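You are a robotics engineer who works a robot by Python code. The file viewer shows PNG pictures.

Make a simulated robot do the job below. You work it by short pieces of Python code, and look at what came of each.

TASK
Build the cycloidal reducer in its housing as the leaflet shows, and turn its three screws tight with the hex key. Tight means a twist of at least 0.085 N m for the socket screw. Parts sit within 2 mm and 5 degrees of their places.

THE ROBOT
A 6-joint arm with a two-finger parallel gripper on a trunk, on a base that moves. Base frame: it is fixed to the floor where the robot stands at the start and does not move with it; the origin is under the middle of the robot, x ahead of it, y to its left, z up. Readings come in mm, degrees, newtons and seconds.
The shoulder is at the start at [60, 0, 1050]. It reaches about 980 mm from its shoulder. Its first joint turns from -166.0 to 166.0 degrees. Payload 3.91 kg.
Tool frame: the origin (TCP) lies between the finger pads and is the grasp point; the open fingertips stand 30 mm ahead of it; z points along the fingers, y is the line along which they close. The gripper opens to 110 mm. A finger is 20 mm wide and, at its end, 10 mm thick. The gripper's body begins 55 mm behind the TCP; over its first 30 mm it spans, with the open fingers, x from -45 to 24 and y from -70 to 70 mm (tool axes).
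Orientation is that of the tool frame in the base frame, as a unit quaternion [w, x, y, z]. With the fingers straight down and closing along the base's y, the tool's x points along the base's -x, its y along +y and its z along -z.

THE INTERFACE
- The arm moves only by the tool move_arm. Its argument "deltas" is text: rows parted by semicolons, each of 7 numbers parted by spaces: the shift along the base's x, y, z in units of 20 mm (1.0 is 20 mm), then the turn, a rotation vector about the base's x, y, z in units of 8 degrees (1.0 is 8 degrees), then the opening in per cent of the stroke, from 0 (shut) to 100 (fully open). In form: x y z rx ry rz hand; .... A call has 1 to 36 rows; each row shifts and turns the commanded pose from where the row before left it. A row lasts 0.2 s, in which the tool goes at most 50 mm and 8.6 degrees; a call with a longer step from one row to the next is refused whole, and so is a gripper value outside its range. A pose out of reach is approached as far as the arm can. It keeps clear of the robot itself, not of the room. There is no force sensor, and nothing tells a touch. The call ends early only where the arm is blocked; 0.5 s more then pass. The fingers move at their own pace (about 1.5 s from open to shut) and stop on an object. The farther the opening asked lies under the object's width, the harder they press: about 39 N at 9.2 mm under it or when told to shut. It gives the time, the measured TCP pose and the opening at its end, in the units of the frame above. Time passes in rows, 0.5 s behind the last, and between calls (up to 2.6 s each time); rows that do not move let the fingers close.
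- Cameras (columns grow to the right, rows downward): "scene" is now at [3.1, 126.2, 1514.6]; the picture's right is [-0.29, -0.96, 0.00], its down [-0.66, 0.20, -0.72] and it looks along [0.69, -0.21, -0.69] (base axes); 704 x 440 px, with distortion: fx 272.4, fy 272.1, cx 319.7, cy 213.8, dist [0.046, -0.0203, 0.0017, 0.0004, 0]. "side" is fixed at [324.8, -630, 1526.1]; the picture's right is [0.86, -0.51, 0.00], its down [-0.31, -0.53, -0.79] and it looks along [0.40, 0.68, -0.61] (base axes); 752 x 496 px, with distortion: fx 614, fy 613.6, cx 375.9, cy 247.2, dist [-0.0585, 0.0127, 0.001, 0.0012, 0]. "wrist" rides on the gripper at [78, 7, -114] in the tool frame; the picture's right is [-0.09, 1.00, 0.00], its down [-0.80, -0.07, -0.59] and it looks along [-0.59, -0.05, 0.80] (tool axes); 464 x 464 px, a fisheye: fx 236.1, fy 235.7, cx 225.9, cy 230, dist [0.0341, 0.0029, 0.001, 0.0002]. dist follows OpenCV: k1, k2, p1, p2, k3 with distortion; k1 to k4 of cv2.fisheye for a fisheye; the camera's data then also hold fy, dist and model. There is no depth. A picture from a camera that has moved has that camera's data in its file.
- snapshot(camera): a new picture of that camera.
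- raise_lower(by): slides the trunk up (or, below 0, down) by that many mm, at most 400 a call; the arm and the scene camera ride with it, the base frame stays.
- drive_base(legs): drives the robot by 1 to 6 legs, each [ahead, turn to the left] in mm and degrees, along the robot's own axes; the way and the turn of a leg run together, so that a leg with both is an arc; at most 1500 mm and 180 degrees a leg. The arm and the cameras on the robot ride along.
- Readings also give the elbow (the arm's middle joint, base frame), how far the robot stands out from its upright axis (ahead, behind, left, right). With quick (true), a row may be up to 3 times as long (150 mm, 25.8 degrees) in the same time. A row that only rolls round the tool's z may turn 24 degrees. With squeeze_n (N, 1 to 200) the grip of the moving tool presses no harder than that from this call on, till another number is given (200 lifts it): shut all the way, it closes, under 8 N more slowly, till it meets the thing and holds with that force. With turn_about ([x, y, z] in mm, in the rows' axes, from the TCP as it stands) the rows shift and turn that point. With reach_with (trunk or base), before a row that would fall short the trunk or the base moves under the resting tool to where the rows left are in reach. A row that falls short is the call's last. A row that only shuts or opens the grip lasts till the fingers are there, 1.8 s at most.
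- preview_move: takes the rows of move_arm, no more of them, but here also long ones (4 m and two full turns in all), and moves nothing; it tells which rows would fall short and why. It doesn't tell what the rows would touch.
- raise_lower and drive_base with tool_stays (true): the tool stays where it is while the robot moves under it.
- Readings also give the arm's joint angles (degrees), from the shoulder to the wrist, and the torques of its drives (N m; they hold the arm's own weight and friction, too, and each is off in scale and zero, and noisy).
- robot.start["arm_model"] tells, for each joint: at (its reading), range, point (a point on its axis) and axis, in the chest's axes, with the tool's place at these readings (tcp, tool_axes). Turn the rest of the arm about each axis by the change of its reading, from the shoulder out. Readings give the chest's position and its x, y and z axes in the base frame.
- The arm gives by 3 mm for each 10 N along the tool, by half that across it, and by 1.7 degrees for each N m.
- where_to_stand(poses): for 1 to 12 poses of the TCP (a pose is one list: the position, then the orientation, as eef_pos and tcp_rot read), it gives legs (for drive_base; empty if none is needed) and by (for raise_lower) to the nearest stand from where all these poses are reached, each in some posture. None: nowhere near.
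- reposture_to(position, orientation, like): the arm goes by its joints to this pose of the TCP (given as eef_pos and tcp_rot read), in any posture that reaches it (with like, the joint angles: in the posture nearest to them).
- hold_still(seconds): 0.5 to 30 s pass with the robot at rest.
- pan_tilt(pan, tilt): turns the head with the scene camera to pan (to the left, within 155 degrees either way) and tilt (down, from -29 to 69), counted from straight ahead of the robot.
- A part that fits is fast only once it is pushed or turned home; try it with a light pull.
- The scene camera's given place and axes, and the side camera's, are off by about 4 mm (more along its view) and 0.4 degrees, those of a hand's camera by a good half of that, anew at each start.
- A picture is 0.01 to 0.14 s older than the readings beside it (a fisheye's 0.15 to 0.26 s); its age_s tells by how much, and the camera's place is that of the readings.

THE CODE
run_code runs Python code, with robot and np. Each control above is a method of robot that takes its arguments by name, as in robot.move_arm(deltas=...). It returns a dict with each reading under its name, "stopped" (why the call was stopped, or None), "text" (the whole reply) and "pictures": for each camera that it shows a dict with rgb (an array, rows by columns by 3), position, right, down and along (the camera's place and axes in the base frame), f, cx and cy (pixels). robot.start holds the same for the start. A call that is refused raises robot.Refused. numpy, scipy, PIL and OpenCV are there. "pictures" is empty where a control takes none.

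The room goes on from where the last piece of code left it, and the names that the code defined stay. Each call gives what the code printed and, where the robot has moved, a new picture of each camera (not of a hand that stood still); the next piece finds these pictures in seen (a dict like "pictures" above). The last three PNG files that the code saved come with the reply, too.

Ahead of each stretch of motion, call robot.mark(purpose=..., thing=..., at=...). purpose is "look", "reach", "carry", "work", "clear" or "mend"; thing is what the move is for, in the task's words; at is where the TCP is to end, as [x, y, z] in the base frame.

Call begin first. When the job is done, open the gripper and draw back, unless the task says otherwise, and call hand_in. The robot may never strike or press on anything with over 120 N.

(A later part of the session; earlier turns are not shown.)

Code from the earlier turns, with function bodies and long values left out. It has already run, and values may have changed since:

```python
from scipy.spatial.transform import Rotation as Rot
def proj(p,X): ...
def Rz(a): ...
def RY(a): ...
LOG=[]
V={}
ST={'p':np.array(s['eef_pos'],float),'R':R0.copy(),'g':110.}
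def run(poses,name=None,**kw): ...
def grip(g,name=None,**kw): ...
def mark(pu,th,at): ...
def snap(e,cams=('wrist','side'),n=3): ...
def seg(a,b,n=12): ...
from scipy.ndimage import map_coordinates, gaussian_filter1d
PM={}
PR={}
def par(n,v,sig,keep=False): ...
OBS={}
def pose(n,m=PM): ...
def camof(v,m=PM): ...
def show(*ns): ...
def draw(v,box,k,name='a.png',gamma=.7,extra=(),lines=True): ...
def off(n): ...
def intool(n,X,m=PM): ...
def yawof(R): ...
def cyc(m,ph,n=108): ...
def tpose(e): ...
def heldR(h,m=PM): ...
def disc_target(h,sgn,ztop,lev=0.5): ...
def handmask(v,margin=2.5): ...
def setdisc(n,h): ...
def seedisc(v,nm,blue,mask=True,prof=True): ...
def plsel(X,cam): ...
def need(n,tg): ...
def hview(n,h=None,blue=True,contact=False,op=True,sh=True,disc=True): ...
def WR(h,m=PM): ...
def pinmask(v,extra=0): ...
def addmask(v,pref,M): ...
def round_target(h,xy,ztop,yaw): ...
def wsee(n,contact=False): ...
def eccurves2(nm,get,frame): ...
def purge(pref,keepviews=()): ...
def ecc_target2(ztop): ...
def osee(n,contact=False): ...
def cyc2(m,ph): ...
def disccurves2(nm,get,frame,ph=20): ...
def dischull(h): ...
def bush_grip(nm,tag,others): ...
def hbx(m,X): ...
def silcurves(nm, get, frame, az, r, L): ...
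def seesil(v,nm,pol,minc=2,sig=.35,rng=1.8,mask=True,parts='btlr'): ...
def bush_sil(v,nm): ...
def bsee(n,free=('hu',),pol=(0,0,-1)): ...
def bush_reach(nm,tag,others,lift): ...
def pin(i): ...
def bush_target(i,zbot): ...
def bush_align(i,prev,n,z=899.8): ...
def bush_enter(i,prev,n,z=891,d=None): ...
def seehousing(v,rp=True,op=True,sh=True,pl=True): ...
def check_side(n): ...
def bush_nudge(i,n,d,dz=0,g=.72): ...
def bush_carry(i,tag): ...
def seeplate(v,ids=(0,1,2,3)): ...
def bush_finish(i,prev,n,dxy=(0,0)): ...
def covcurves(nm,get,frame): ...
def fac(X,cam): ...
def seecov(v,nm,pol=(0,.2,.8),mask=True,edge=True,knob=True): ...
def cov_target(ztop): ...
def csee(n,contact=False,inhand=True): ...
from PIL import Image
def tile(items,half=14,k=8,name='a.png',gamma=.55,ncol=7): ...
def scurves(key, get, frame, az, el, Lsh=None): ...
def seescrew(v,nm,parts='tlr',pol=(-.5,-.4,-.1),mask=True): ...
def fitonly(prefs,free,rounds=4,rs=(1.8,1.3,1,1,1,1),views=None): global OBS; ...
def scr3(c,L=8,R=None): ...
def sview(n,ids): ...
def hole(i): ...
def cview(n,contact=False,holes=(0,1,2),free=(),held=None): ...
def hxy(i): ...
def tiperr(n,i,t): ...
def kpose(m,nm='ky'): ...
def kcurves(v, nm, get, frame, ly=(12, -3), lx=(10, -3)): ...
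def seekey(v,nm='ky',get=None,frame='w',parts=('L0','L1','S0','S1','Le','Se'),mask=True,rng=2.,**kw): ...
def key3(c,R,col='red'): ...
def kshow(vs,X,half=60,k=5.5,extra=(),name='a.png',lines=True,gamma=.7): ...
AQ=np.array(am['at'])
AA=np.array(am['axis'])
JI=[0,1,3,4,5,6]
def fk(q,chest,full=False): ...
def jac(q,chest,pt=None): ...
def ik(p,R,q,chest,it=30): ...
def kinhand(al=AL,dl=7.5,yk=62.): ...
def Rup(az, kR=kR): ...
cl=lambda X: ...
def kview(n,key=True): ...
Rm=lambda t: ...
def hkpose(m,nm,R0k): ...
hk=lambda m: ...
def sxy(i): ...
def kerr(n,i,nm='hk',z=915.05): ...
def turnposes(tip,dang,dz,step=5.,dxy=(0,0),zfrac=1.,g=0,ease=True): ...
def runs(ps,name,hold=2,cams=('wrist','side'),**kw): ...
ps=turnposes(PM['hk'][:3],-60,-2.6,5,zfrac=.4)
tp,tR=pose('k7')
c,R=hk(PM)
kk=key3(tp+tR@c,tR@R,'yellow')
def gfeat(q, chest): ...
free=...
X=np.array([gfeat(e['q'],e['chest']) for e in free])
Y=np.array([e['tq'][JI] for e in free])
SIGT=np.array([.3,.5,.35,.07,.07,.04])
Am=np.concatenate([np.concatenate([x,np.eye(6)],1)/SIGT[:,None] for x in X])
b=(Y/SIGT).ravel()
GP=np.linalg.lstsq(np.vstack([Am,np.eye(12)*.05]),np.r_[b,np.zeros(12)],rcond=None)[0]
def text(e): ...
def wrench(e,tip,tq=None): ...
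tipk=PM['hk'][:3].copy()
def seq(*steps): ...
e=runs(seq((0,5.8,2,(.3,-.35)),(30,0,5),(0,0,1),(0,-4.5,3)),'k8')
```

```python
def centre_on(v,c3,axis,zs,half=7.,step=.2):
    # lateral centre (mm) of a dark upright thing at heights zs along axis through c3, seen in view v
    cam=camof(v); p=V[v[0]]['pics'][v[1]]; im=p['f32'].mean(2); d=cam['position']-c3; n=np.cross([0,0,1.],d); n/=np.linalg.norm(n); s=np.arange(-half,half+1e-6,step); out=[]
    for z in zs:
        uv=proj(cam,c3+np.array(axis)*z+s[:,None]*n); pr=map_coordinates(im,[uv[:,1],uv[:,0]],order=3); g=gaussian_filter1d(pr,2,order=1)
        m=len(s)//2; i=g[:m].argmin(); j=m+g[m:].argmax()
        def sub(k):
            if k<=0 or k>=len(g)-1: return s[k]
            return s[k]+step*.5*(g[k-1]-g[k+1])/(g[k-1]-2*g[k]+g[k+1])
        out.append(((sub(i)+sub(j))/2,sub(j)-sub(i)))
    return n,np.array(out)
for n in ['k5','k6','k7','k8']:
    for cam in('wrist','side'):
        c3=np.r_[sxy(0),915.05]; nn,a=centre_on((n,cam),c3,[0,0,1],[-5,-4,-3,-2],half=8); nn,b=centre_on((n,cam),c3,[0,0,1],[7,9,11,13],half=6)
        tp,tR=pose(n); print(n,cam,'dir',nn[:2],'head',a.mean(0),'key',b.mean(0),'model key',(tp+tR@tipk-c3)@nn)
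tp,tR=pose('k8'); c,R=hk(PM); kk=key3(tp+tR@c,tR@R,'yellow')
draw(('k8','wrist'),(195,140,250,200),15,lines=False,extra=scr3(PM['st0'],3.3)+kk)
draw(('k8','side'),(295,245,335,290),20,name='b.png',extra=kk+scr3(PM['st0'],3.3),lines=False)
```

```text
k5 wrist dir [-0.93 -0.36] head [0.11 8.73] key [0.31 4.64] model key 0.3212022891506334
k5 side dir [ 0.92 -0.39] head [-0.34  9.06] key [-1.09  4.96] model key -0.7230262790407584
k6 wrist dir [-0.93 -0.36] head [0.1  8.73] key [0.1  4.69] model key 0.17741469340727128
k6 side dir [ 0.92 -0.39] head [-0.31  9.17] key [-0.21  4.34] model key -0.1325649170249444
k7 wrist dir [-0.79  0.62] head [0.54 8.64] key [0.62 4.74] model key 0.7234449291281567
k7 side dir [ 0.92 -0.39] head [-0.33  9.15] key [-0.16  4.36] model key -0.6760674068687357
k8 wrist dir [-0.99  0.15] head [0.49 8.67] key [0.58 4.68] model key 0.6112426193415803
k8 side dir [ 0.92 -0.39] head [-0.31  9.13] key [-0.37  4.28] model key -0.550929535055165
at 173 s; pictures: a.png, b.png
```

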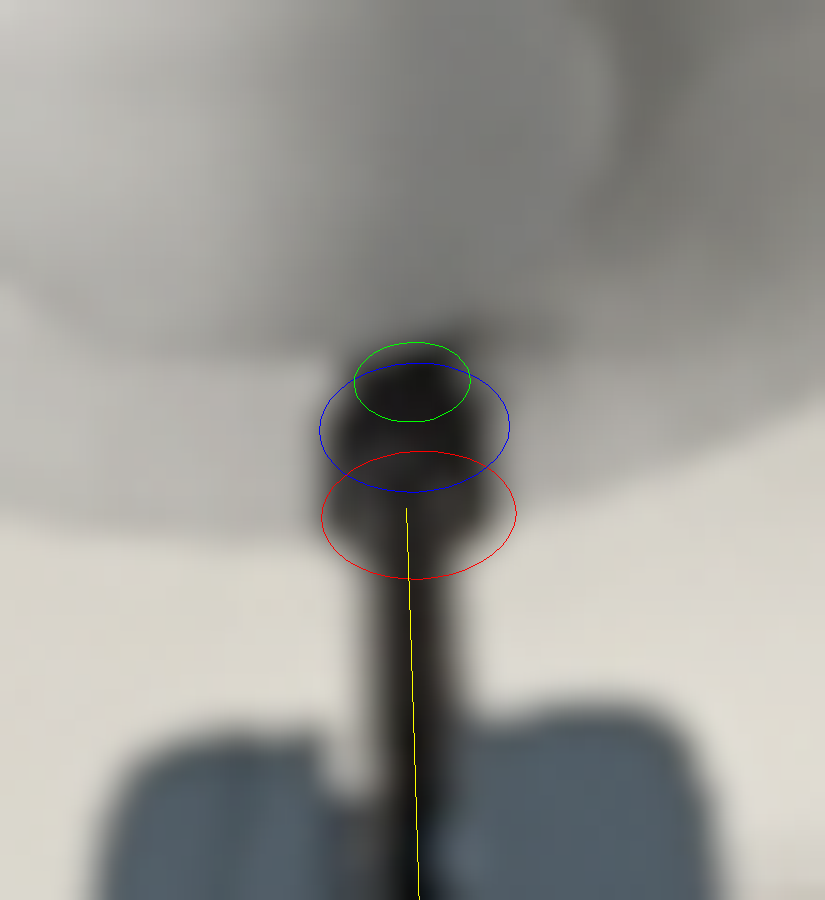

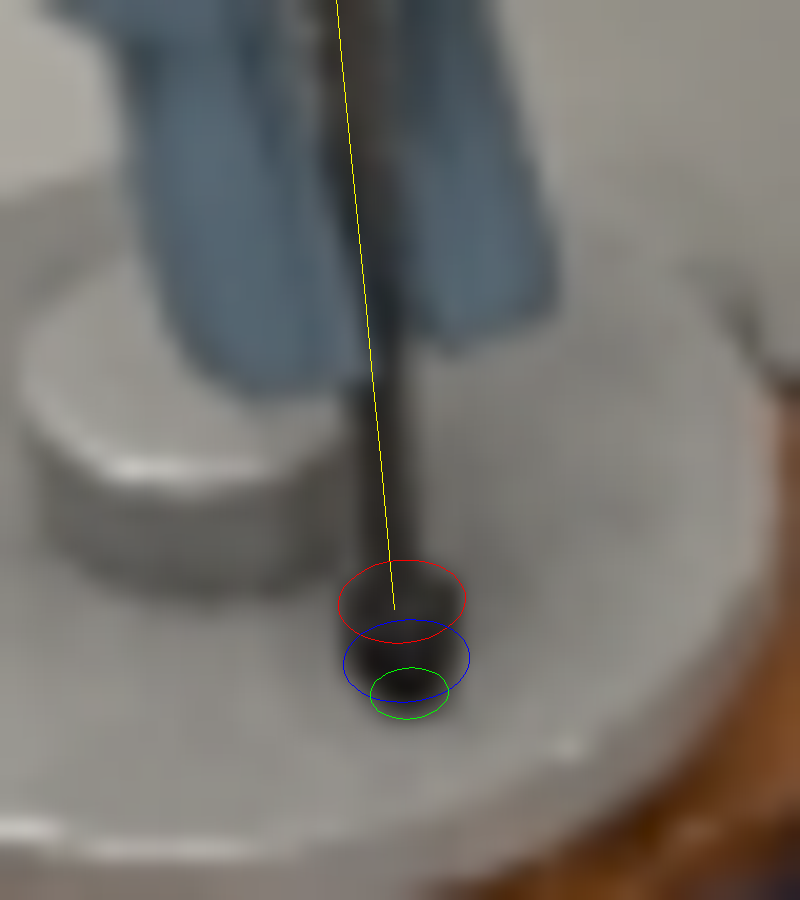

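```python
e=runs(seq((0,3.4,1,(.3,0)),(0,0,1),(15,0,3),(0,0,1),(0,-4.2,3)),'k9')
v=cview('k9',holes=(),contact=True); d=kerr('k9',0); print(wrench(e,tipk))
```

```text
k9 t 175.4 pos [604.1  47.9 964.3] err [0.5  1.52 1.  ] rot [-0.02  0.02 -0.17] w 4.7 stop None
    q [-17.4  21.9   0.  117.9 -34.8  49.4 122.8] tq [ -0.12 -14.94  -0.31  -5.7   -0.21   0.14   0.06] chest [  96.6   -0.2 1051.1]
v_k9 [-0.78 -0.76 -0.76  0.23 -0.02 -0.13] +- [0.11 0.13 0.14 0.09 0.07 0.07]
off [-0.61 -0.45  0.26] [ 0.26 -0.01 -0.35]
tip rel head [-0.46 -0.26 -3.7 ]
[-0.02  0.2   2.06 -0.  ]
at 175 s; pictures: scene, wrist, side
```

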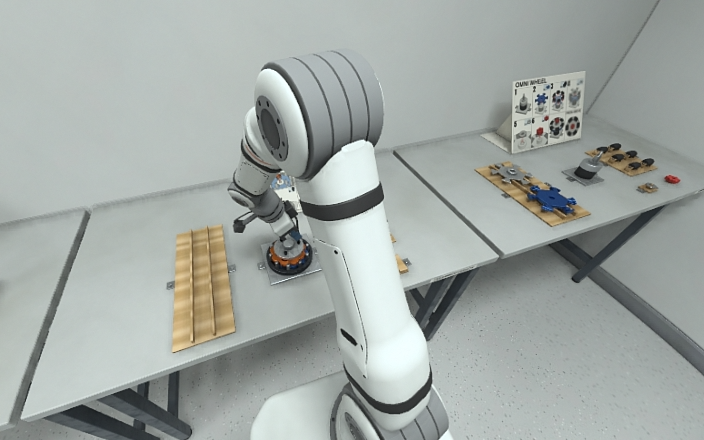

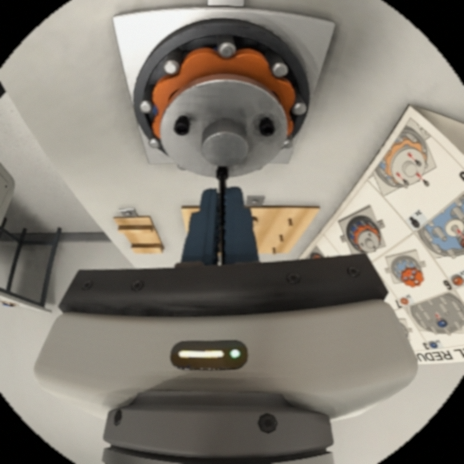

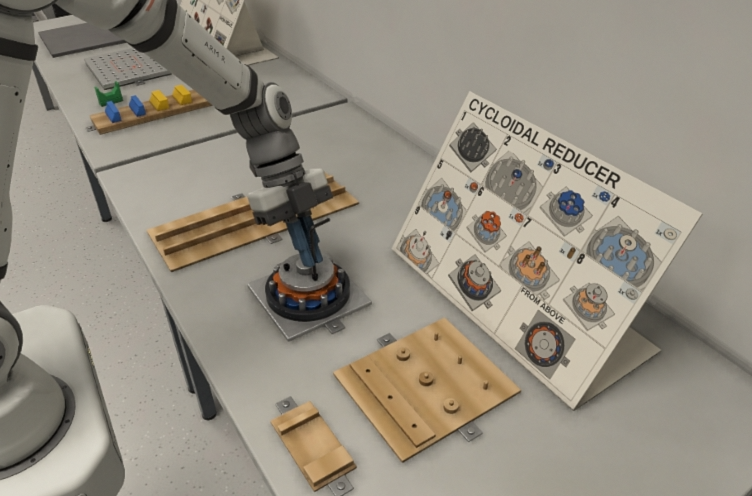

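```python
run(seq((0,-1.2,1),(0,0,1)))
e=LOG[-1]; print(wrench(e,tipk))
e=grip(14,'k10'); e['pics']={}; snap(e)
v=cview('k10',holes=()); d=kerr('k10',0); print(wrench(e,tipk))
tp,tR=pose('k10'); c,R=hk(PM); kk=key3(tp+tR@c,tR@R,'yellow')
draw(('k10','wrist'),(180,150,270,275),8,lines=False,extra=scr3(PM['st0'],3.3)+kk,gamma=.5)
draw(('k10','side'),(280,200,350,290),11,name='b.png',extra=kk,lines=False)
```

```text
None t 175.9 pos [603.9  48.  964.3] err [0.3  1.62 2.2 ] rot [-0.06 -0.24 -0.21] w 4.7 stop None
    q [-17.5  21.9   0.  118.  -35.1  49.3 123.2] tq [ -0.54 -14.99  -0.2   -4.23   0.25   0.22   0.06] chest [  96.7   -0.3 1051.1]
[ 1.83 -0.91  3.2   0.01]
k10 t 176.9 pos [603.4  46.3 962.6] err [-0.2  -0.08  0.5 ] rot [ 0.01 -0.16 -0.22] w 14.6 stop None
    q [-17.6  22.1   0.  118.1 -35.3  49.1 123.4] tq [  0.14 -16.41  -0.3   -6.02  -0.22   0.26   0.02] chest [  96.6   -0.2 1051. ]
v_k10 [-0.21 -0.49 -0.94  0.24  0.01 -0.14] +- [0.1  0.12 0.13 0.09 0.07 0.07]
off [-0.63 -0.34 -1.01] [ 0.12 -0.18 -0.29]
tip rel head [-0.31 -0.28 -6.12]
[ 0.42 -0.11 -0.04 -0.02]
at 177 s; pictures: scene, wrist, side, a.png, b.png
```

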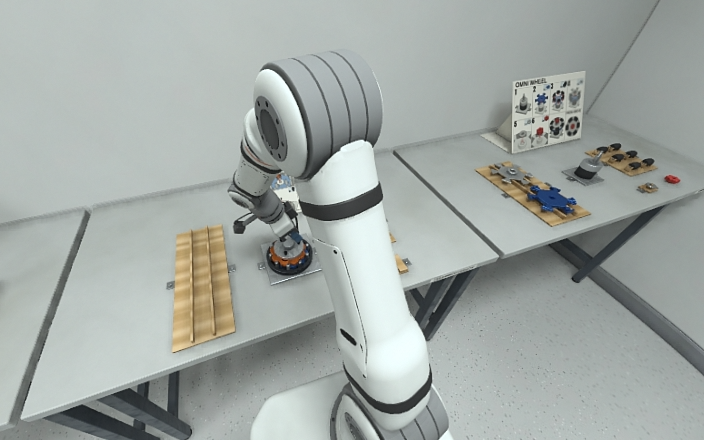

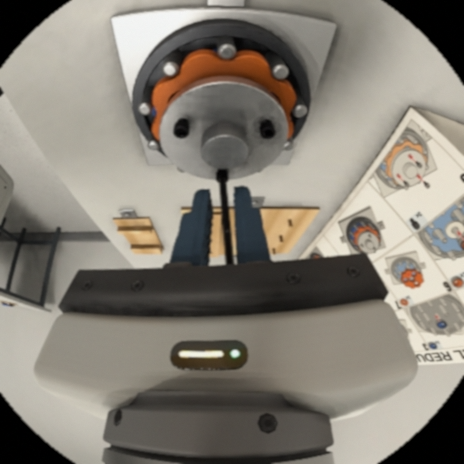

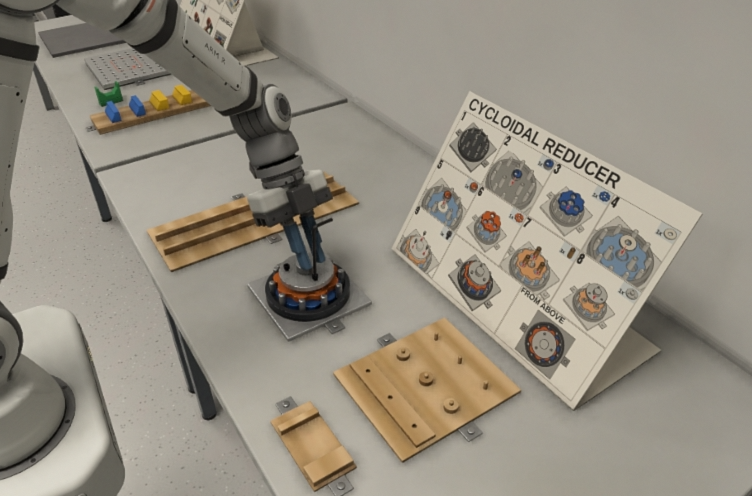

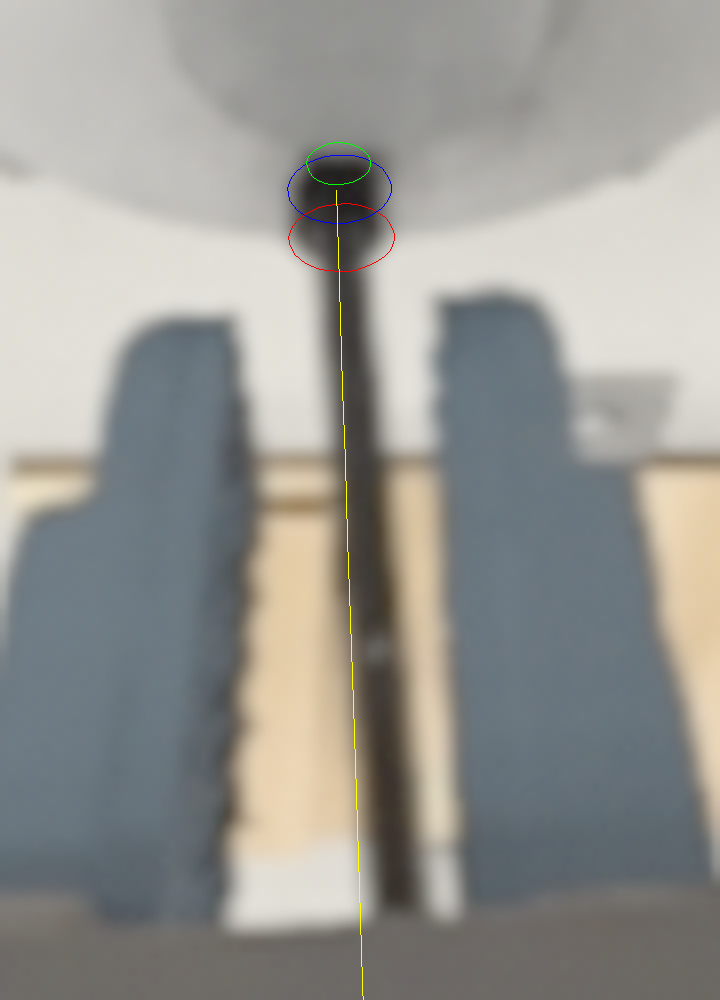

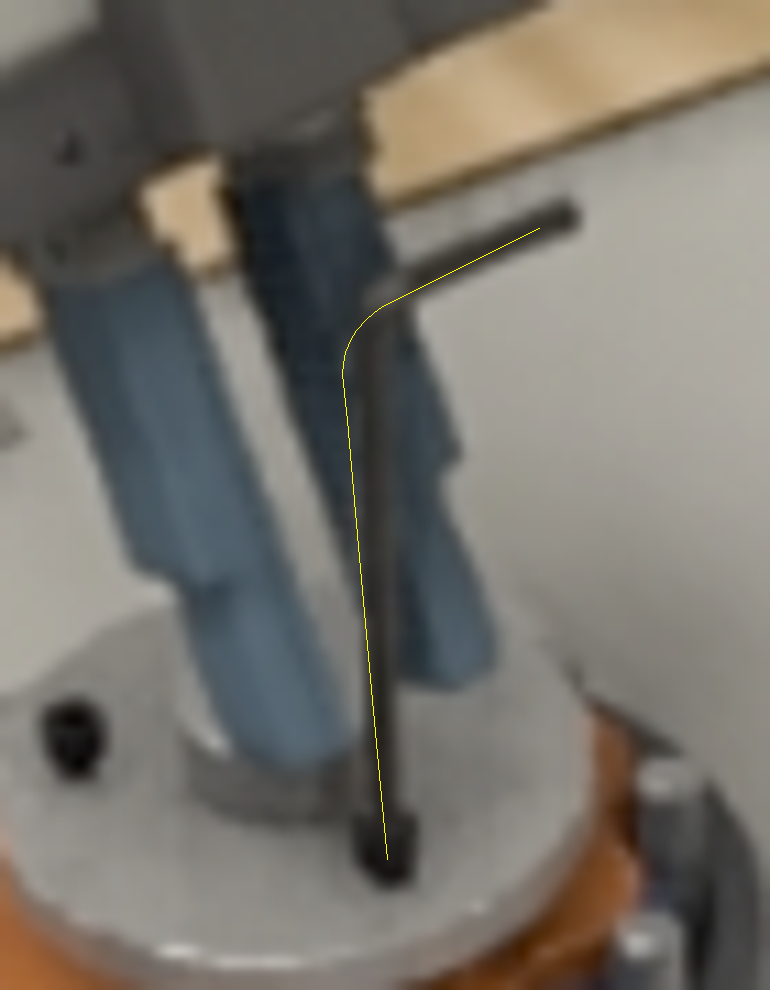

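```python
def Kup(azs):
    x=np.array([np.cos(np.radians(azs)),np.sin(np.radians(azs)),0]); y=np.array([0,0,-1.]); return np.stack([x,y,np.cross(x,y)],1)
KS0=Kup(10); par('ks',np.r_[sxy(0)+[-.3,0],911.35,0,0,2.5],[.4,.4,.3,3,8,3])
ks=lambda m:hkpose(m,'ks',KS0)
if (ks(PM)[0]-PM['ks'][:3])@KS0[:,0]<0: PM['ks'][5]*=-1; PR['ks'][0][5]*=-1
seekey(('k10','wrist'),'ks',ks,'w',parts=('L0','L1'),mask=False,ly=(28,82))
seekey(('k10','side'),'ks',ks,'w',parts=('L0','L1','S0','S1','Se'),mask=False,ly=(10,82),lx=(12,-3))
fitonly(['Kks'],['ks']); show('ks')
c,R=ks(PM); print(c,R); kk=key3(c,R,'yellow')
draw(('k10','wrist'),(180,150,270,275),8,extra=kk,gamma=.5)
draw(('k10','side'),(280,200,350,290),11,name='b.png',extra=kk)
```

```text
ks [605.47  32.25 911.69  -0.37   1.89   2.08] +- [0.1  0.3  0.24 0.53 1.54 0.13]
[ 608.67   33.36 1003.55] [[ 0.99 -0.03 -0.14]
 [ 0.14 -0.01  0.99]
 [-0.04 -1.   -0.01]]
at 177 s; pictures: a.png, b.png
```

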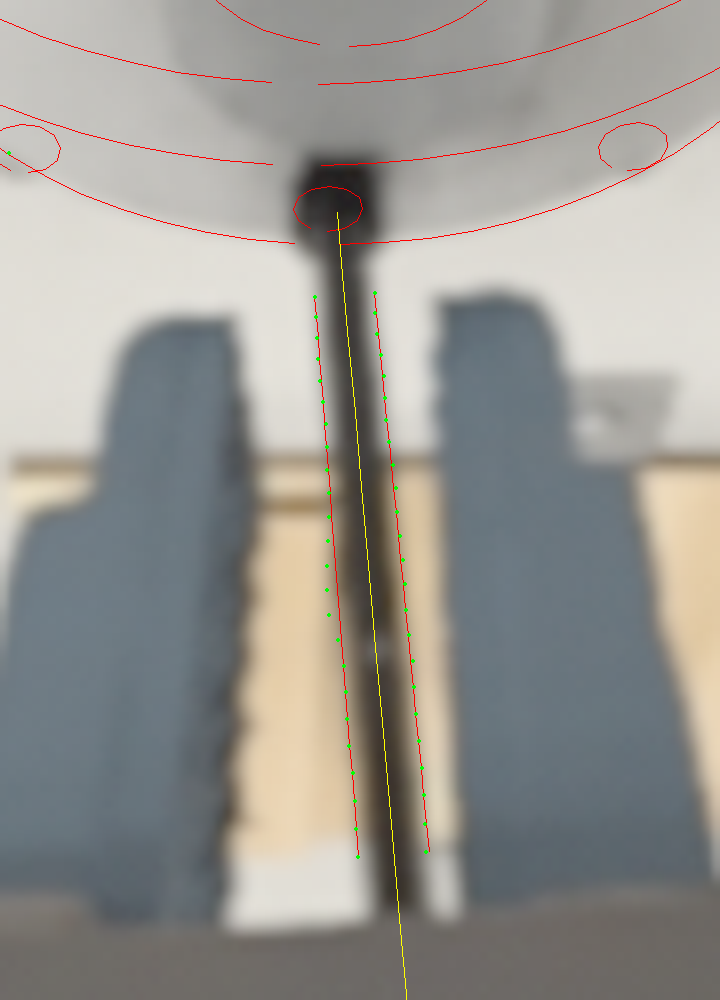

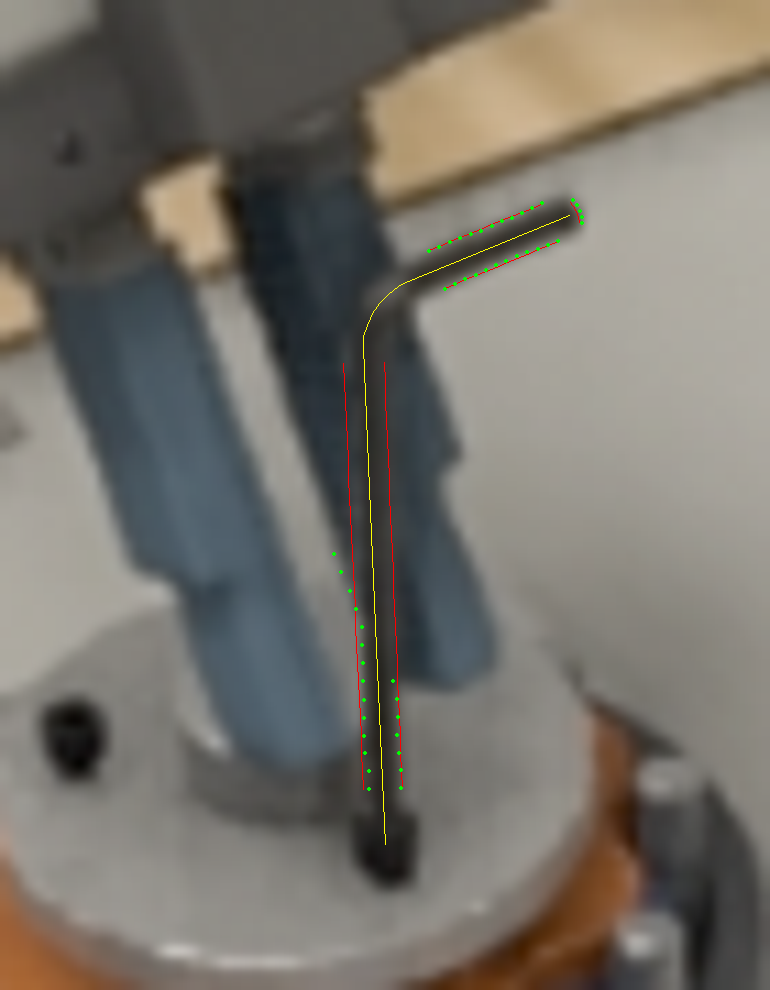

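```python
def keypts(c,R):
    X=key3(c,R)[0][0]; return np.vstack([seg(a,b,6) for a,b in zip(X[:-1],X[1:])])
def boxd(P,lo,hi): return np.linalg.norm(np.maximum(np.maximum(np.array(lo)-P,P-np.array(hi)),0),axis=1).min()
def clearance(p,R,g,X):
    P=(X-p)@R; h=g/2
    return min(boxd(P,(-10,h,0),(10,h+10,30)),boxd(P,(-10,-h-10,0),(10,-h,30)),boxd(P,(-10,h,-55),(10,h+17,0)),boxd(P,(-10,-h-17,-55),(10,-h,0)),boxd(P,(-45,-70,-130),(24,70,-55)))-2.9
c,R=ks(PM); kt=PM['ks'][:3]
KR1=np.array([[-1,0,0],[0,0,1.],[0,1,0]]).T; KR1[:,2]=np.cross(KR1[:,0],KR1[:,1]); print(KR1)   # key axes in the tool for the upright grip
Rf=Kup(9)@Rot.from_rotvec([0,0,2.1],degrees=True).as_matrix()@KR1.T; tip1=np.array([0,.2,72.]); print(Rf[:,2],R[:,1],yawof(Rf))
def regrip_path(pA,RA,pB,RB,kt,n,g):
    tA=(kt-pA)@RA; tB=(kt-pB)@RB; rv=Rot.from_matrix(RB@RA.T).as_rotvec(); out=[]
    w=np.r_[.4,.8,np.ones(n-4),.8,.4]; 
    for t in np.cumsum(w)/w.sum():
        Rt=Rot.from_rotvec(rv*t).as_matrix()@RA; out.append((kt-Rt@(tA+(tB-tA)*t),Rt,g))
    return out
pf=kt-Rf@tip1+[.3,-.2,0]
ps=regrip_path(ST['p'],ST['R'],pf,Rf,kt,13,32); X=keypts(c,R); q=LOG[-1]['q'].copy(); Rp=ST['R']
for p_,R_,g_ in ps:
    q=ik(p_,R_,q,LOG[-1]['chest']); print(np.round(p_),'clear %.1f'%clearance(p_,R_,g_,X),np.round(q[JI]),'step %.1f'%np.degrees(Rot.from_matrix(R_@Rp.T).magnitude()),'low',np.round((p_+np.array([[x,y,30] for x in(-10,10) for y in(-26,26)])@R_.T)[:,2].min())); Rp=R_
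```

```text
[[-1.  0.  0.]
 [ 0.  0.  1.]
 [ 0.  1. -0.]]
[-0.04 -0.01 -1.  ] [-0.03 -0.01 -1.  ] 9.0
[603.  46. 963.] clear 12.6 [-17.  22. 118. -35.  48. 119.] step 3.2 low 931.0
[603.  46. 964.] clear 12.6 [-16.  21. 119. -34.  46. 112.] step 6.5 low 932.0
[603.  46. 966.] clear 11.5 [-15.  20. 120. -32.  44. 102.] step 8.1 low 933.0
[603.  45. 968.] clear 10.4 [-14.  19. 120. -29.  42.  91.] step 8.1 low 934.0
[602.  44. 970.] clear 9.3 [-13.  18. 121. -26.  41.  79.] step 8.1 low 936.0
[602.  43. 972.] clear 8.4 [-12.  18. 121. -22.  40.  67.] step 8.1 low 938.0
[603.  41. 974.] clear 7.5 [-10.  17. 120. -18.  40.  55.] step 8.1 low 940.0
[603.  40. 976.] clear 7.4 [ -9.  17. 120. -14.  40.  43.] step 8.1 low 942.0
[604.  38. 978.] clear 8.2 [ -8.  17. 119. -10.  41.  30.] step 8.1 low 945.0
[605.  36. 980.] clear 9.6 [ -7.  18. 118.  -6.  43.  19.] step 8.1 low 948.0
[606.  34. 982.] clear 11.4 [ -5.  18. 117.  -3.  45.   8.] step 8.1 low 951.0
[608.  33. 983.] clear 12.8 [ -5.  19. 115.  -1.  47.  -1.] step 6.5 low 952.0
[608.  32. 984.] clear 12.1 [ -4.  19. 115.  -0.  48.  -5.] step 3.2 low 953.0
at 177 s; pictures: none, as the robot has not moved
```

```python
mark('reach','hex key',pf)
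e=runs([(ST['p'],ST['R'],32)]+ps,'k11')
v=cview('k11',holes=())
for k in [k for k in OBS if k[1].startswith('Kks') and k[0]==('k10','side') and k[1][-2]=='L']: OBS.pop(k)
seekey(('k11','wrist'),'ks',ks,'w',parts=('L0','L1'),mask=False,ly=(35,78))
seekey(('k11','side'),'ks',ks,'w',parts=('L0','L1','S0','S1','Se'),mask=False,ly=(66,84),lx=(16,-3))
fitonly(['Kks'],['ks']); show('ks')
c,R=ks(PM); kk=key3(c,R,'yellow'); tp,tR=pose('k11')
print('bend',intool('k11',c),'tip',intool('k11',PM['ks'][:3]),'rot',Rot.from_matrix(KR1.T@tR.T@R).as_rotvec(degrees=True))
draw(('k11','wrist'),(170,140,280,275),7,extra=kk,gamma=.5)
draw(('k11','side'),(280,190,360,290),10,name='b.png',extra=kk)
```

```text
k11 t 180.7 pos [608.3  33.7 983.3] err [-0.11  1.44 -0.34] rot [-0.08  0.19  0.18] w 32.5 stop None
    q [ -4.4  19.    0.  114.5  -0.4  48.7  -4.4] tq [  0.05 -15.71  -0.11  -6.84  -0.04   0.01   0.09] chest [  96.8   -0.2 1051. ]
v_k11 [-0.41  0.18  0.37  0.07  0.15 -0.03] +- [0.16 0.15 0.17 0.08 0.09 0.07]
off [-0.64  1.09 -0.06] [-0.08  0.25  0.13]
ks [605.56  32.38 911.81   0.01   1.54   1.96] +- [0.09 0.13 0.21 0.22 0.86 0.12]
bend [  0.02  -0.64 -20.11] tip [-0.63 -0.55 71.81] rot [ 0.05  0.66 -0.4 ]
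at 181 s; pictures: scene, wrist, side, a.png, b.png
```

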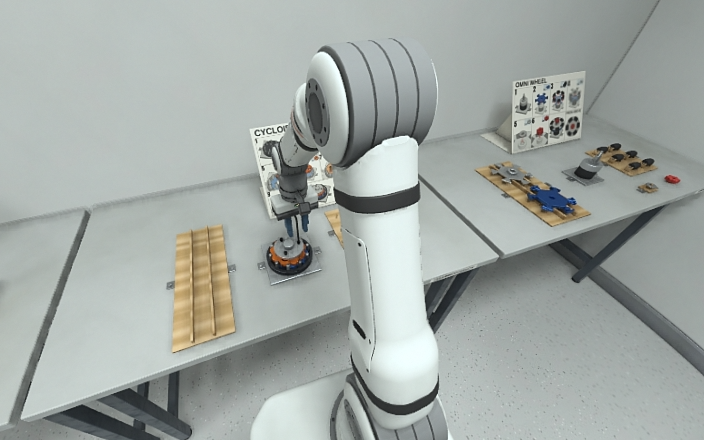

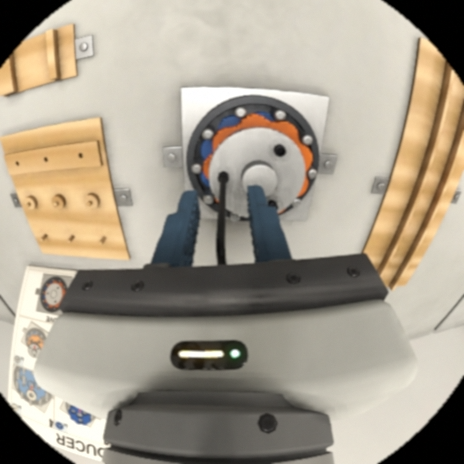

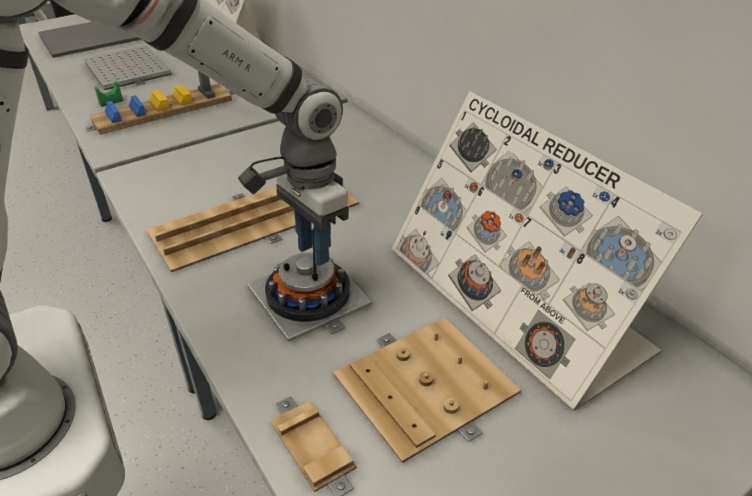

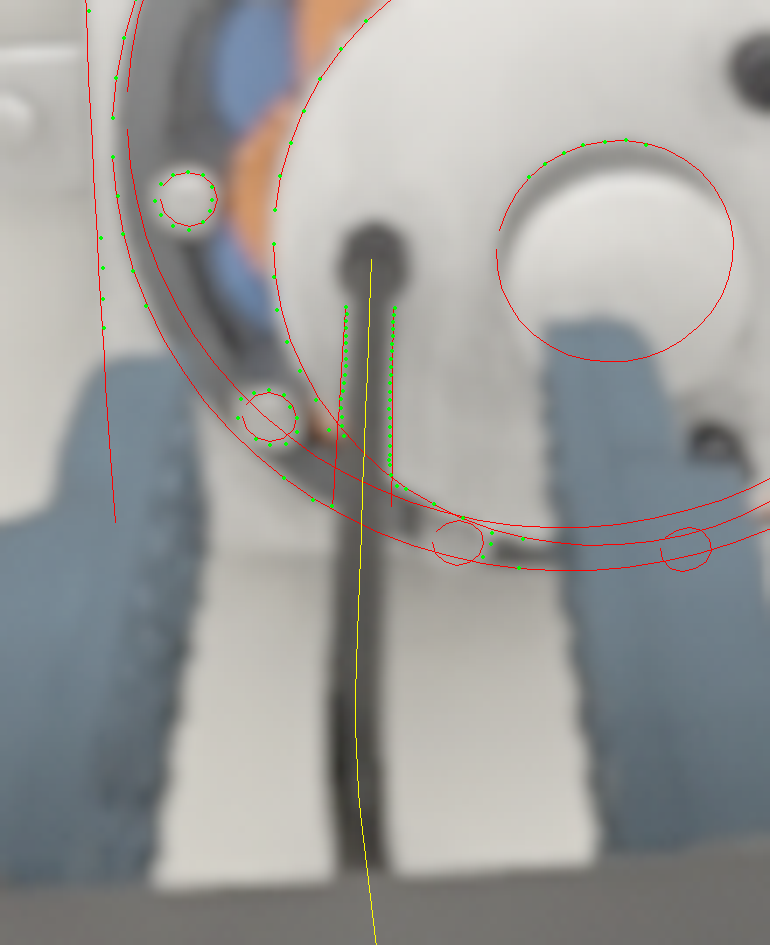

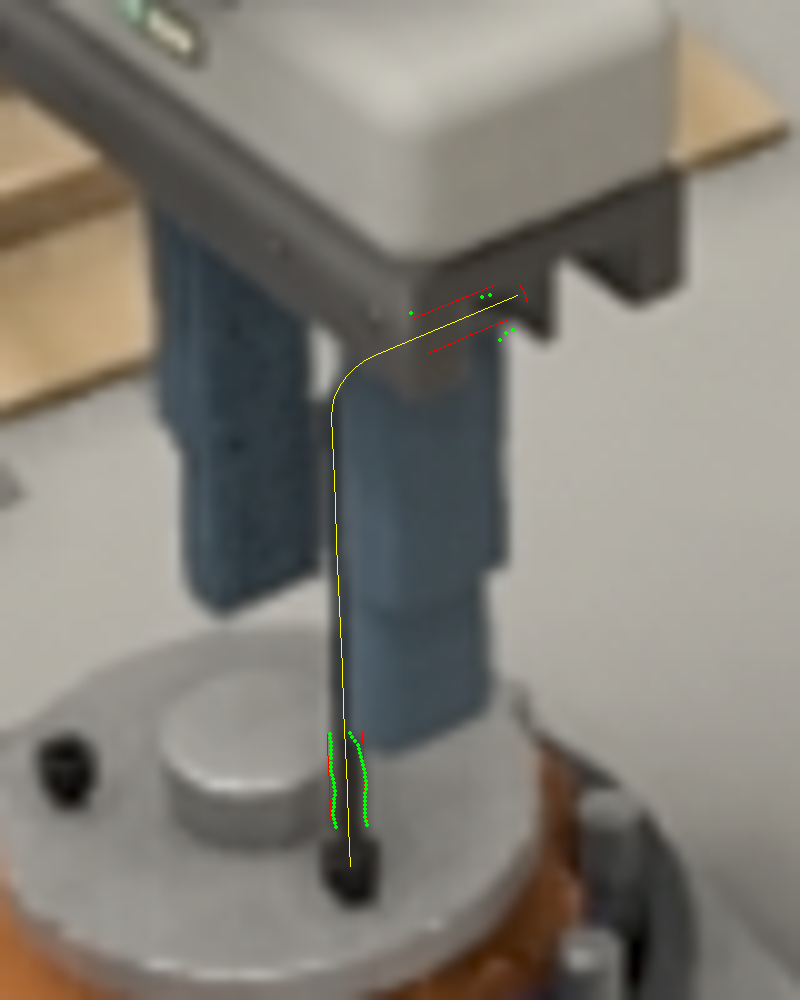

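```python
tp,tR=pose('k11'); p=ST['p']+tR@[-.3,-.5,0]
run([(p,ST['R'],14)]*3)
e=grip(0,'k12',squeeze_n=30); e['pics']={}; snap(e)
v=cview('k12',holes=(),contact=True)
c,R=ks(PM); tp,tR=pose('k12')
print('bend',intool('k12',c),'tip',intool('k12',PM['ks'][:3]),'rot',Rot.from_matrix(KR1.T@tR.T@R).as_rotvec(degrees=True)); print(wrench(e,tip1))
draw(('k12','wrist'),(170,140,280,275),7,extra=key3(c,R,'yellow'),gamma=.5,lines=False)
```

```text
None t 181.9 pos [608.4  33.4 983.4] err [-0.38  1.59 -0.23] rot [-0.07  0.08  0.06] w 14.5 stop None
    q [ -4.4  19.    0.  114.5  -0.4  48.7  -4.4] tq [  0.15 -16.1   -0.15  -6.55   0.     0.09   0.06] chest [  96.7   -0.2 1051. ]
k12 t 182.8 pos [607.9  33.1 984. ] err [-0.88  1.29  0.37] rot [-0.07  0.08  0.06] w 4.7 stop None
    q [ -4.4  19.    0.  114.5  -0.3  48.8  -4.5] tq [  1.62 -16.3   -0.11  -6.24  -0.37   0.05   0.02] chest [  96.7   -0.1 1051.1]
v_k12 [ 0.38  0.07  0.08  0.03  0.14 -0.07] +- [0.16 0.16 0.17 0.08 0.09 0.07]
off [-0.62  1.08  0.34] [-0.11  0.17  0.06]
bend [  0.3   -0.14 -19.71] tip [-0.22  0.01 72.21] rot [ 0.09  0.59 -0.32]
[-0.08  2.15  0.15 -0.  ]
at 183 s; pictures: scene, wrist, side, a.png
```

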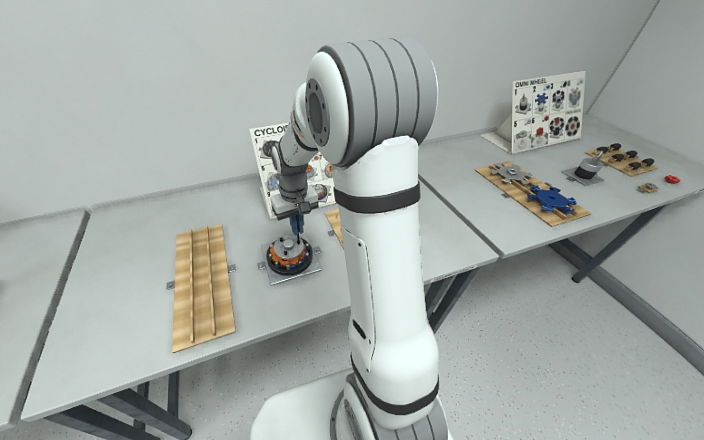

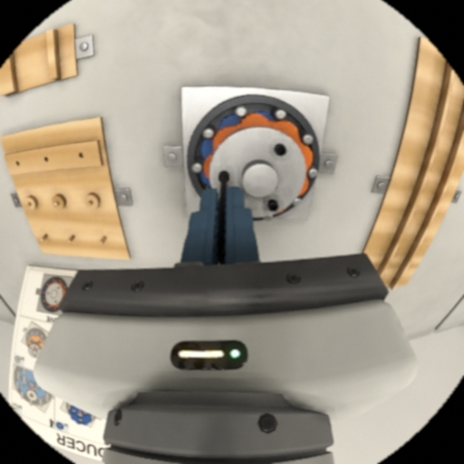

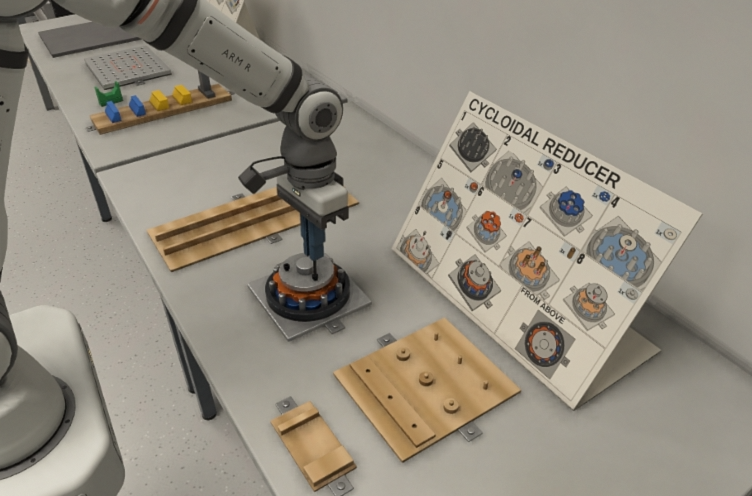

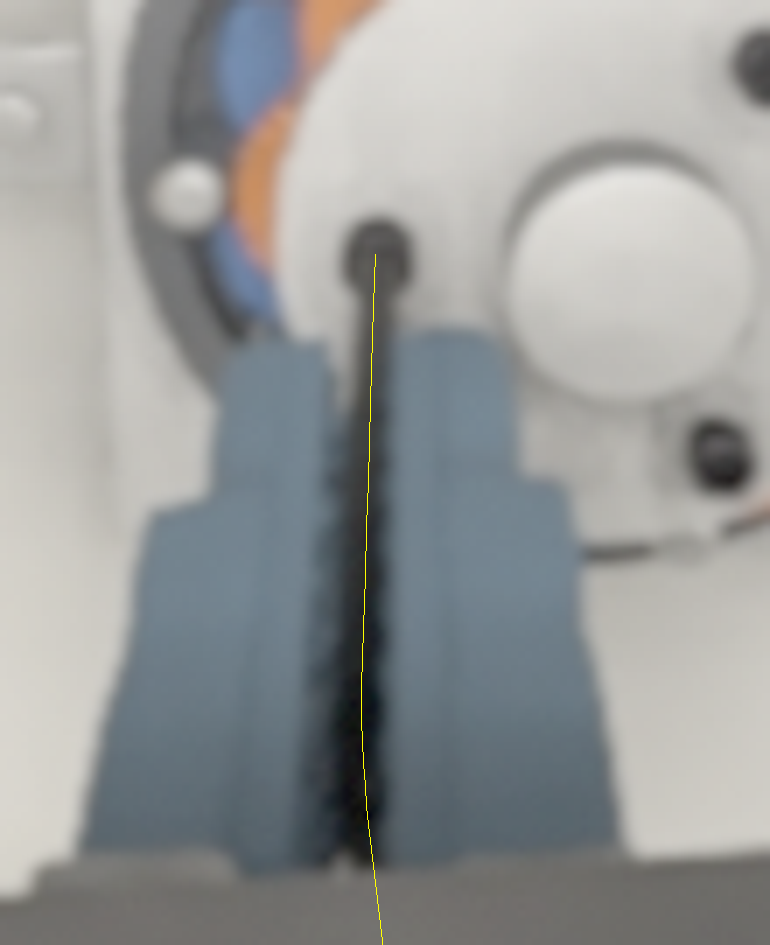

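```python
tipk=np.array([-.2,.1,72.2]); par('hk2',np.r_[tipk,0,0,0],[.3,.2,.3,.5,1,.5])
c=ST['p']+ST['R']@tipk+[0,.25,0]; Rv=RY(9.); print(c)
mark('work','screw',c-Rv@tipk-[0,0,3.5])
Rh=Rot.from_matrix([ST['R'],Rv]).mean().as_matrix()
pre=[(c-[0,0,.7]-Rh@tipk,Rh,0),(np.r_[(c-Rv@tipk)[:2],(c-Rv@tipk)[2]-1.8],Rv,0)]
def spin(p,R,dang,step=18.):
    n=max(1,int(np.ceil(abs(dang)/step-1e-6))); w=np.ones(n)
    if n>=3: w=np.r_[.5,np.ones(n-1),.5]
    return [(p.copy(),Rz(dang*s)@R,0) for s in np.cumsum(w)/w.sum()]
def status(n,i,contact=True):
    e=V[n]; import io,contextlib
    with contextlib.redirect_stdout(io.StringIO()): v=cview(n,holes=(),contact=contact)
    tp,tR=pose(n); d=tp+tR@tipk-np.r_[sxy(i),915.05]
    print(n,'yaw %.1f'%yawof(e['cR']),'tip',d,'cmd',e['cp']-np.r_[sxy(i),915.05+tipk[2]],'F',wrench(e,tipk),'w',e['w'],'J7 %.0f'%e['q'][6],'yawerr %.2f'%off(n)[1][2]); return d
e=runs(pre,'t0',hold=1); status('t0',0)
e=runs(spin(ST['p'],ST['R'],-150,15),'t1'); status('t1',0)
```

```text
[606.35  31.78 911.47]
t0 t 183.6 pos [606.2  33.8 983.5] err [0.03 2.15 1.63] rot [ 0.11  0.12 -0.05] w 4.7 stop None
    q [ -4.2  17.9   0.  116.3   0.1  45.9  -4.9] tq [  0.64 -14.45  -0.25  -5.59  -0.06  -0.12   0.  ] chest [  96.5   -0.2 1051.1]
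t0 yaw 9.0 tip [-0.2  -0.01 -4.06] cmd [ 0.38 -0.81 -5.38] F [-0.41  0.46  3.3  -0.03] w 4.7 J7 -5 yawerr -0.03
t1 t 186.2 pos [605.9  32.8 982.1] err [-0.27  1.15  0.23] rot [ 0.18  0.18 -0.21] w 4.7 stop None
    q [ -4.1  18.    0.  116.2   0.2  45.9 145.2] tq [  0.19 -14.86  -0.06  -6.52  -0.18  -0.05   0.05] chest [  96.7   -0.2 1051. ]
t1 yaw -141.0 tip [-0.28  0.   -4.3 ] cmd [ 0.38 -0.81 -5.38] F [-0.01  0.82  1.18 -0.01] w 4.7 J7 145 yawerr -0.18
at 186 s; pictures: scene, wrist, side
```

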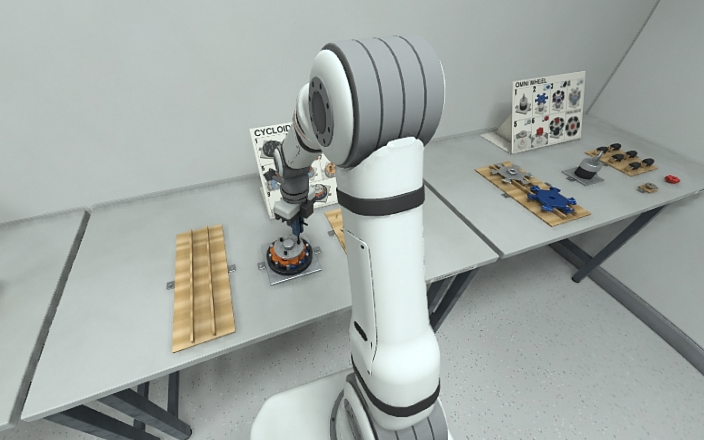

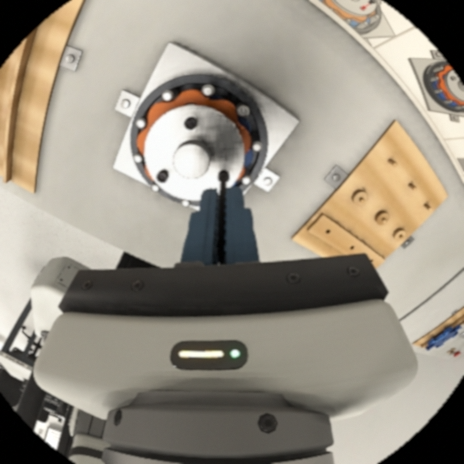

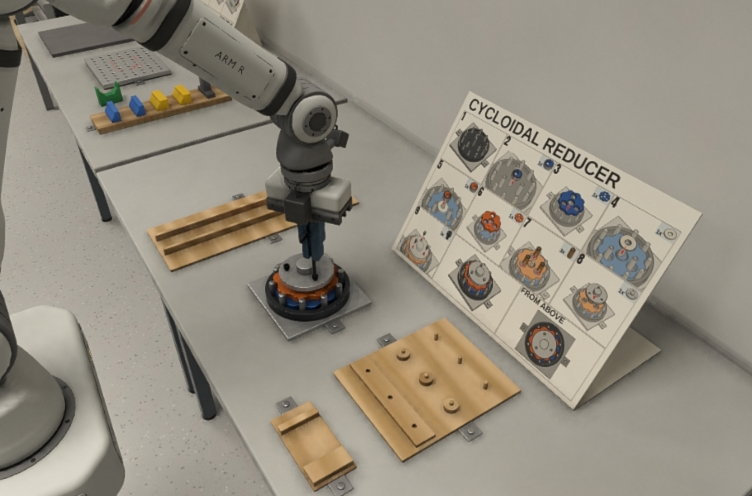

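```python
def rewind(name,i,back=302.,zin=None,dxy=(0,0),lift=7.5):
    p,R=ST['p'].copy(),ST['R'].copy(); up=p+[dxy[0],dxy[1],lift]
    ps=[(p+[0,0,lift*.5],R,0),(up,R,0)]+spin(up,R,back,23.); R2=ps[-1][1]
    dn=np.r_[up[:2],p[2] if zin is None else zin]
    ps+=[(up+(dn-up)*t,R2,0) for t in(.15,.4,.7,1.)]
    e=runs(ps,name,hold=1); return status(name,i)
d=rewind('t2',0,zin=ST['p'][2]-.5,dxy=(0,.1))
```

```text
t2 t 190.7 pos [605.7  33.2 982.1] err [-0.47  1.45  0.73] rot [ 0.    0.   -0.11] w 4.7 stop None
    q [  -4.3   18.     0.   116.3   -0.1   45.7 -156.6] tq [  0.06 -13.7   -0.12  -5.89   0.11  -0.02   0.04] chest [  96.7   -0.3 1051.1]
t2 yaw 161.0 tip [-0.43  0.28 -2.91] cmd [ 0.38 -0.71 -5.88] F [ 0.16 -0.46  3.46 -0.  ] w 4.7 J7 -157 yawerr -0.19
at 191 s; pictures: scene, wrist, side
```

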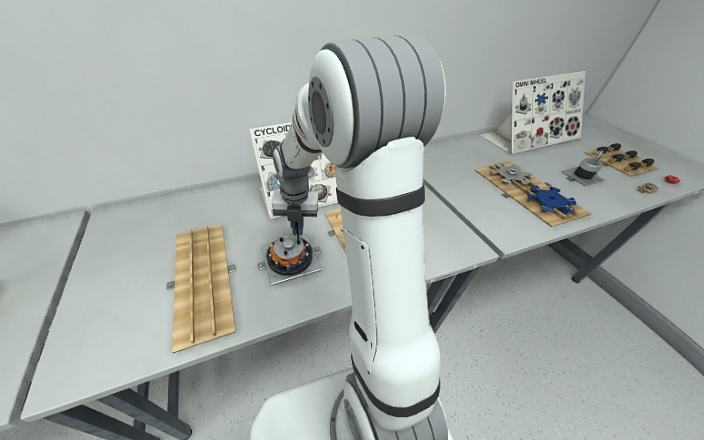

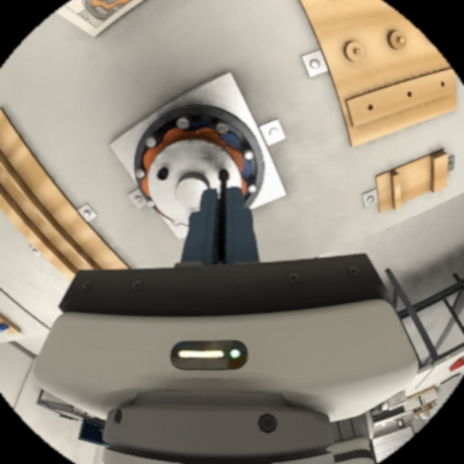

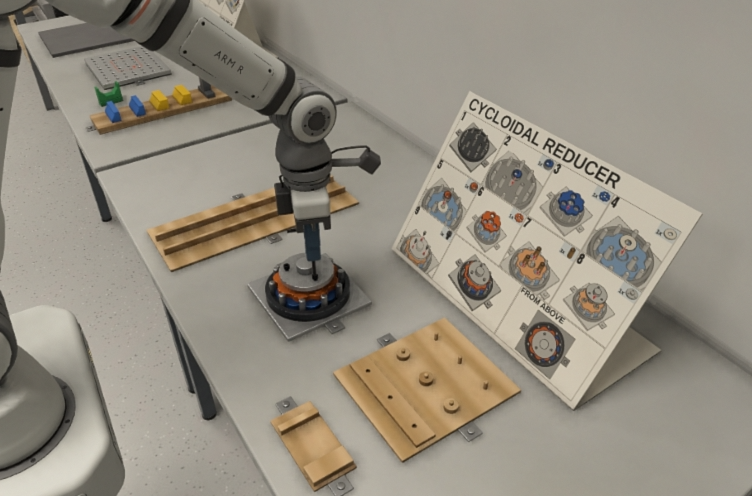

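```python
p=ST['p']-[0,0,.7]
e=runs([(p,ST['R'],0)]+spin(p,ST['R'],-302,20),'t3'); status('t3',0)
def sideprof(n,i,zs=np.arange(900,922.1,1.)):
    cam=camof((n,'side')); im=V[n]['pics']['side']['f32'].mean(2); c3=np.r_[sxy(i),0]; d=cam['position']-c3; nn=np.cross([0,0,1.],d); nn/=np.linalg.norm(nn)
    f=lambda o:(lambda uv:map_coordinates(im,[uv[:,1],uv[:,0]],order=3))(proj(cam,c3+np.array([0,0,1.])*zs[:,None]+nn*o))
    return (f(-4.)+f(3.4))/2
for n in ['t0','t1','t2','t3']: print(n,np.round(sideprof(n,0)).astype(int))
ims=[draw((n,'side'),(303,262,327,286),14,name=None,lines=False,gamma=.7) for n in ['t0','t1','t2','t3']]
out=Image.new('RGB',(336*4,336)); [out.paste(im,(336*i,0)) for i,im in enumerate(ims)]; out.save('a.png')
```

```text
t3 t 194.8 pos [605.8  33.2 980.7] err [-0.37  1.45  0.03] rot [ 0.15 -0.07 -0.1 ] w 4.7 stop None
    q [ -4.1  18.    0.  116.4   0.2  45.5 145.2] tq [ -0.07 -13.94  -0.22  -5.88  -0.07   0.02   0.08] chest [  96.6   -0.2 1051.1]
t3 yaw -141.0 tip [-0.4   0.03 -5.22] cmd [ 0.38 -0.71 -6.58] F [0.28 0.34 3.01 0.02] w 4.7 J7 145 yawerr 0.02
t0 [102  97  92  85  78  71  62  50  37  29  26  25  26  25  25  26  32  43  54  60  61  61  61]
t1 [94 90 86 81 75 67 56 43 33 26 24 22 21 21 22 26 35 46 55 57 56 56 57]
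t2 [92 89 85 80 74 66 56 44 33 26 24 23 23 23 24 30 40 53 62 63 62 60 61]
t3 [92 90 87 80 70 56 41 30 25 23 23 23 23 23 25 32 44 54 59 60 58 58 58]
at 195 s; pictures: scene, wrist, side, a.png
```

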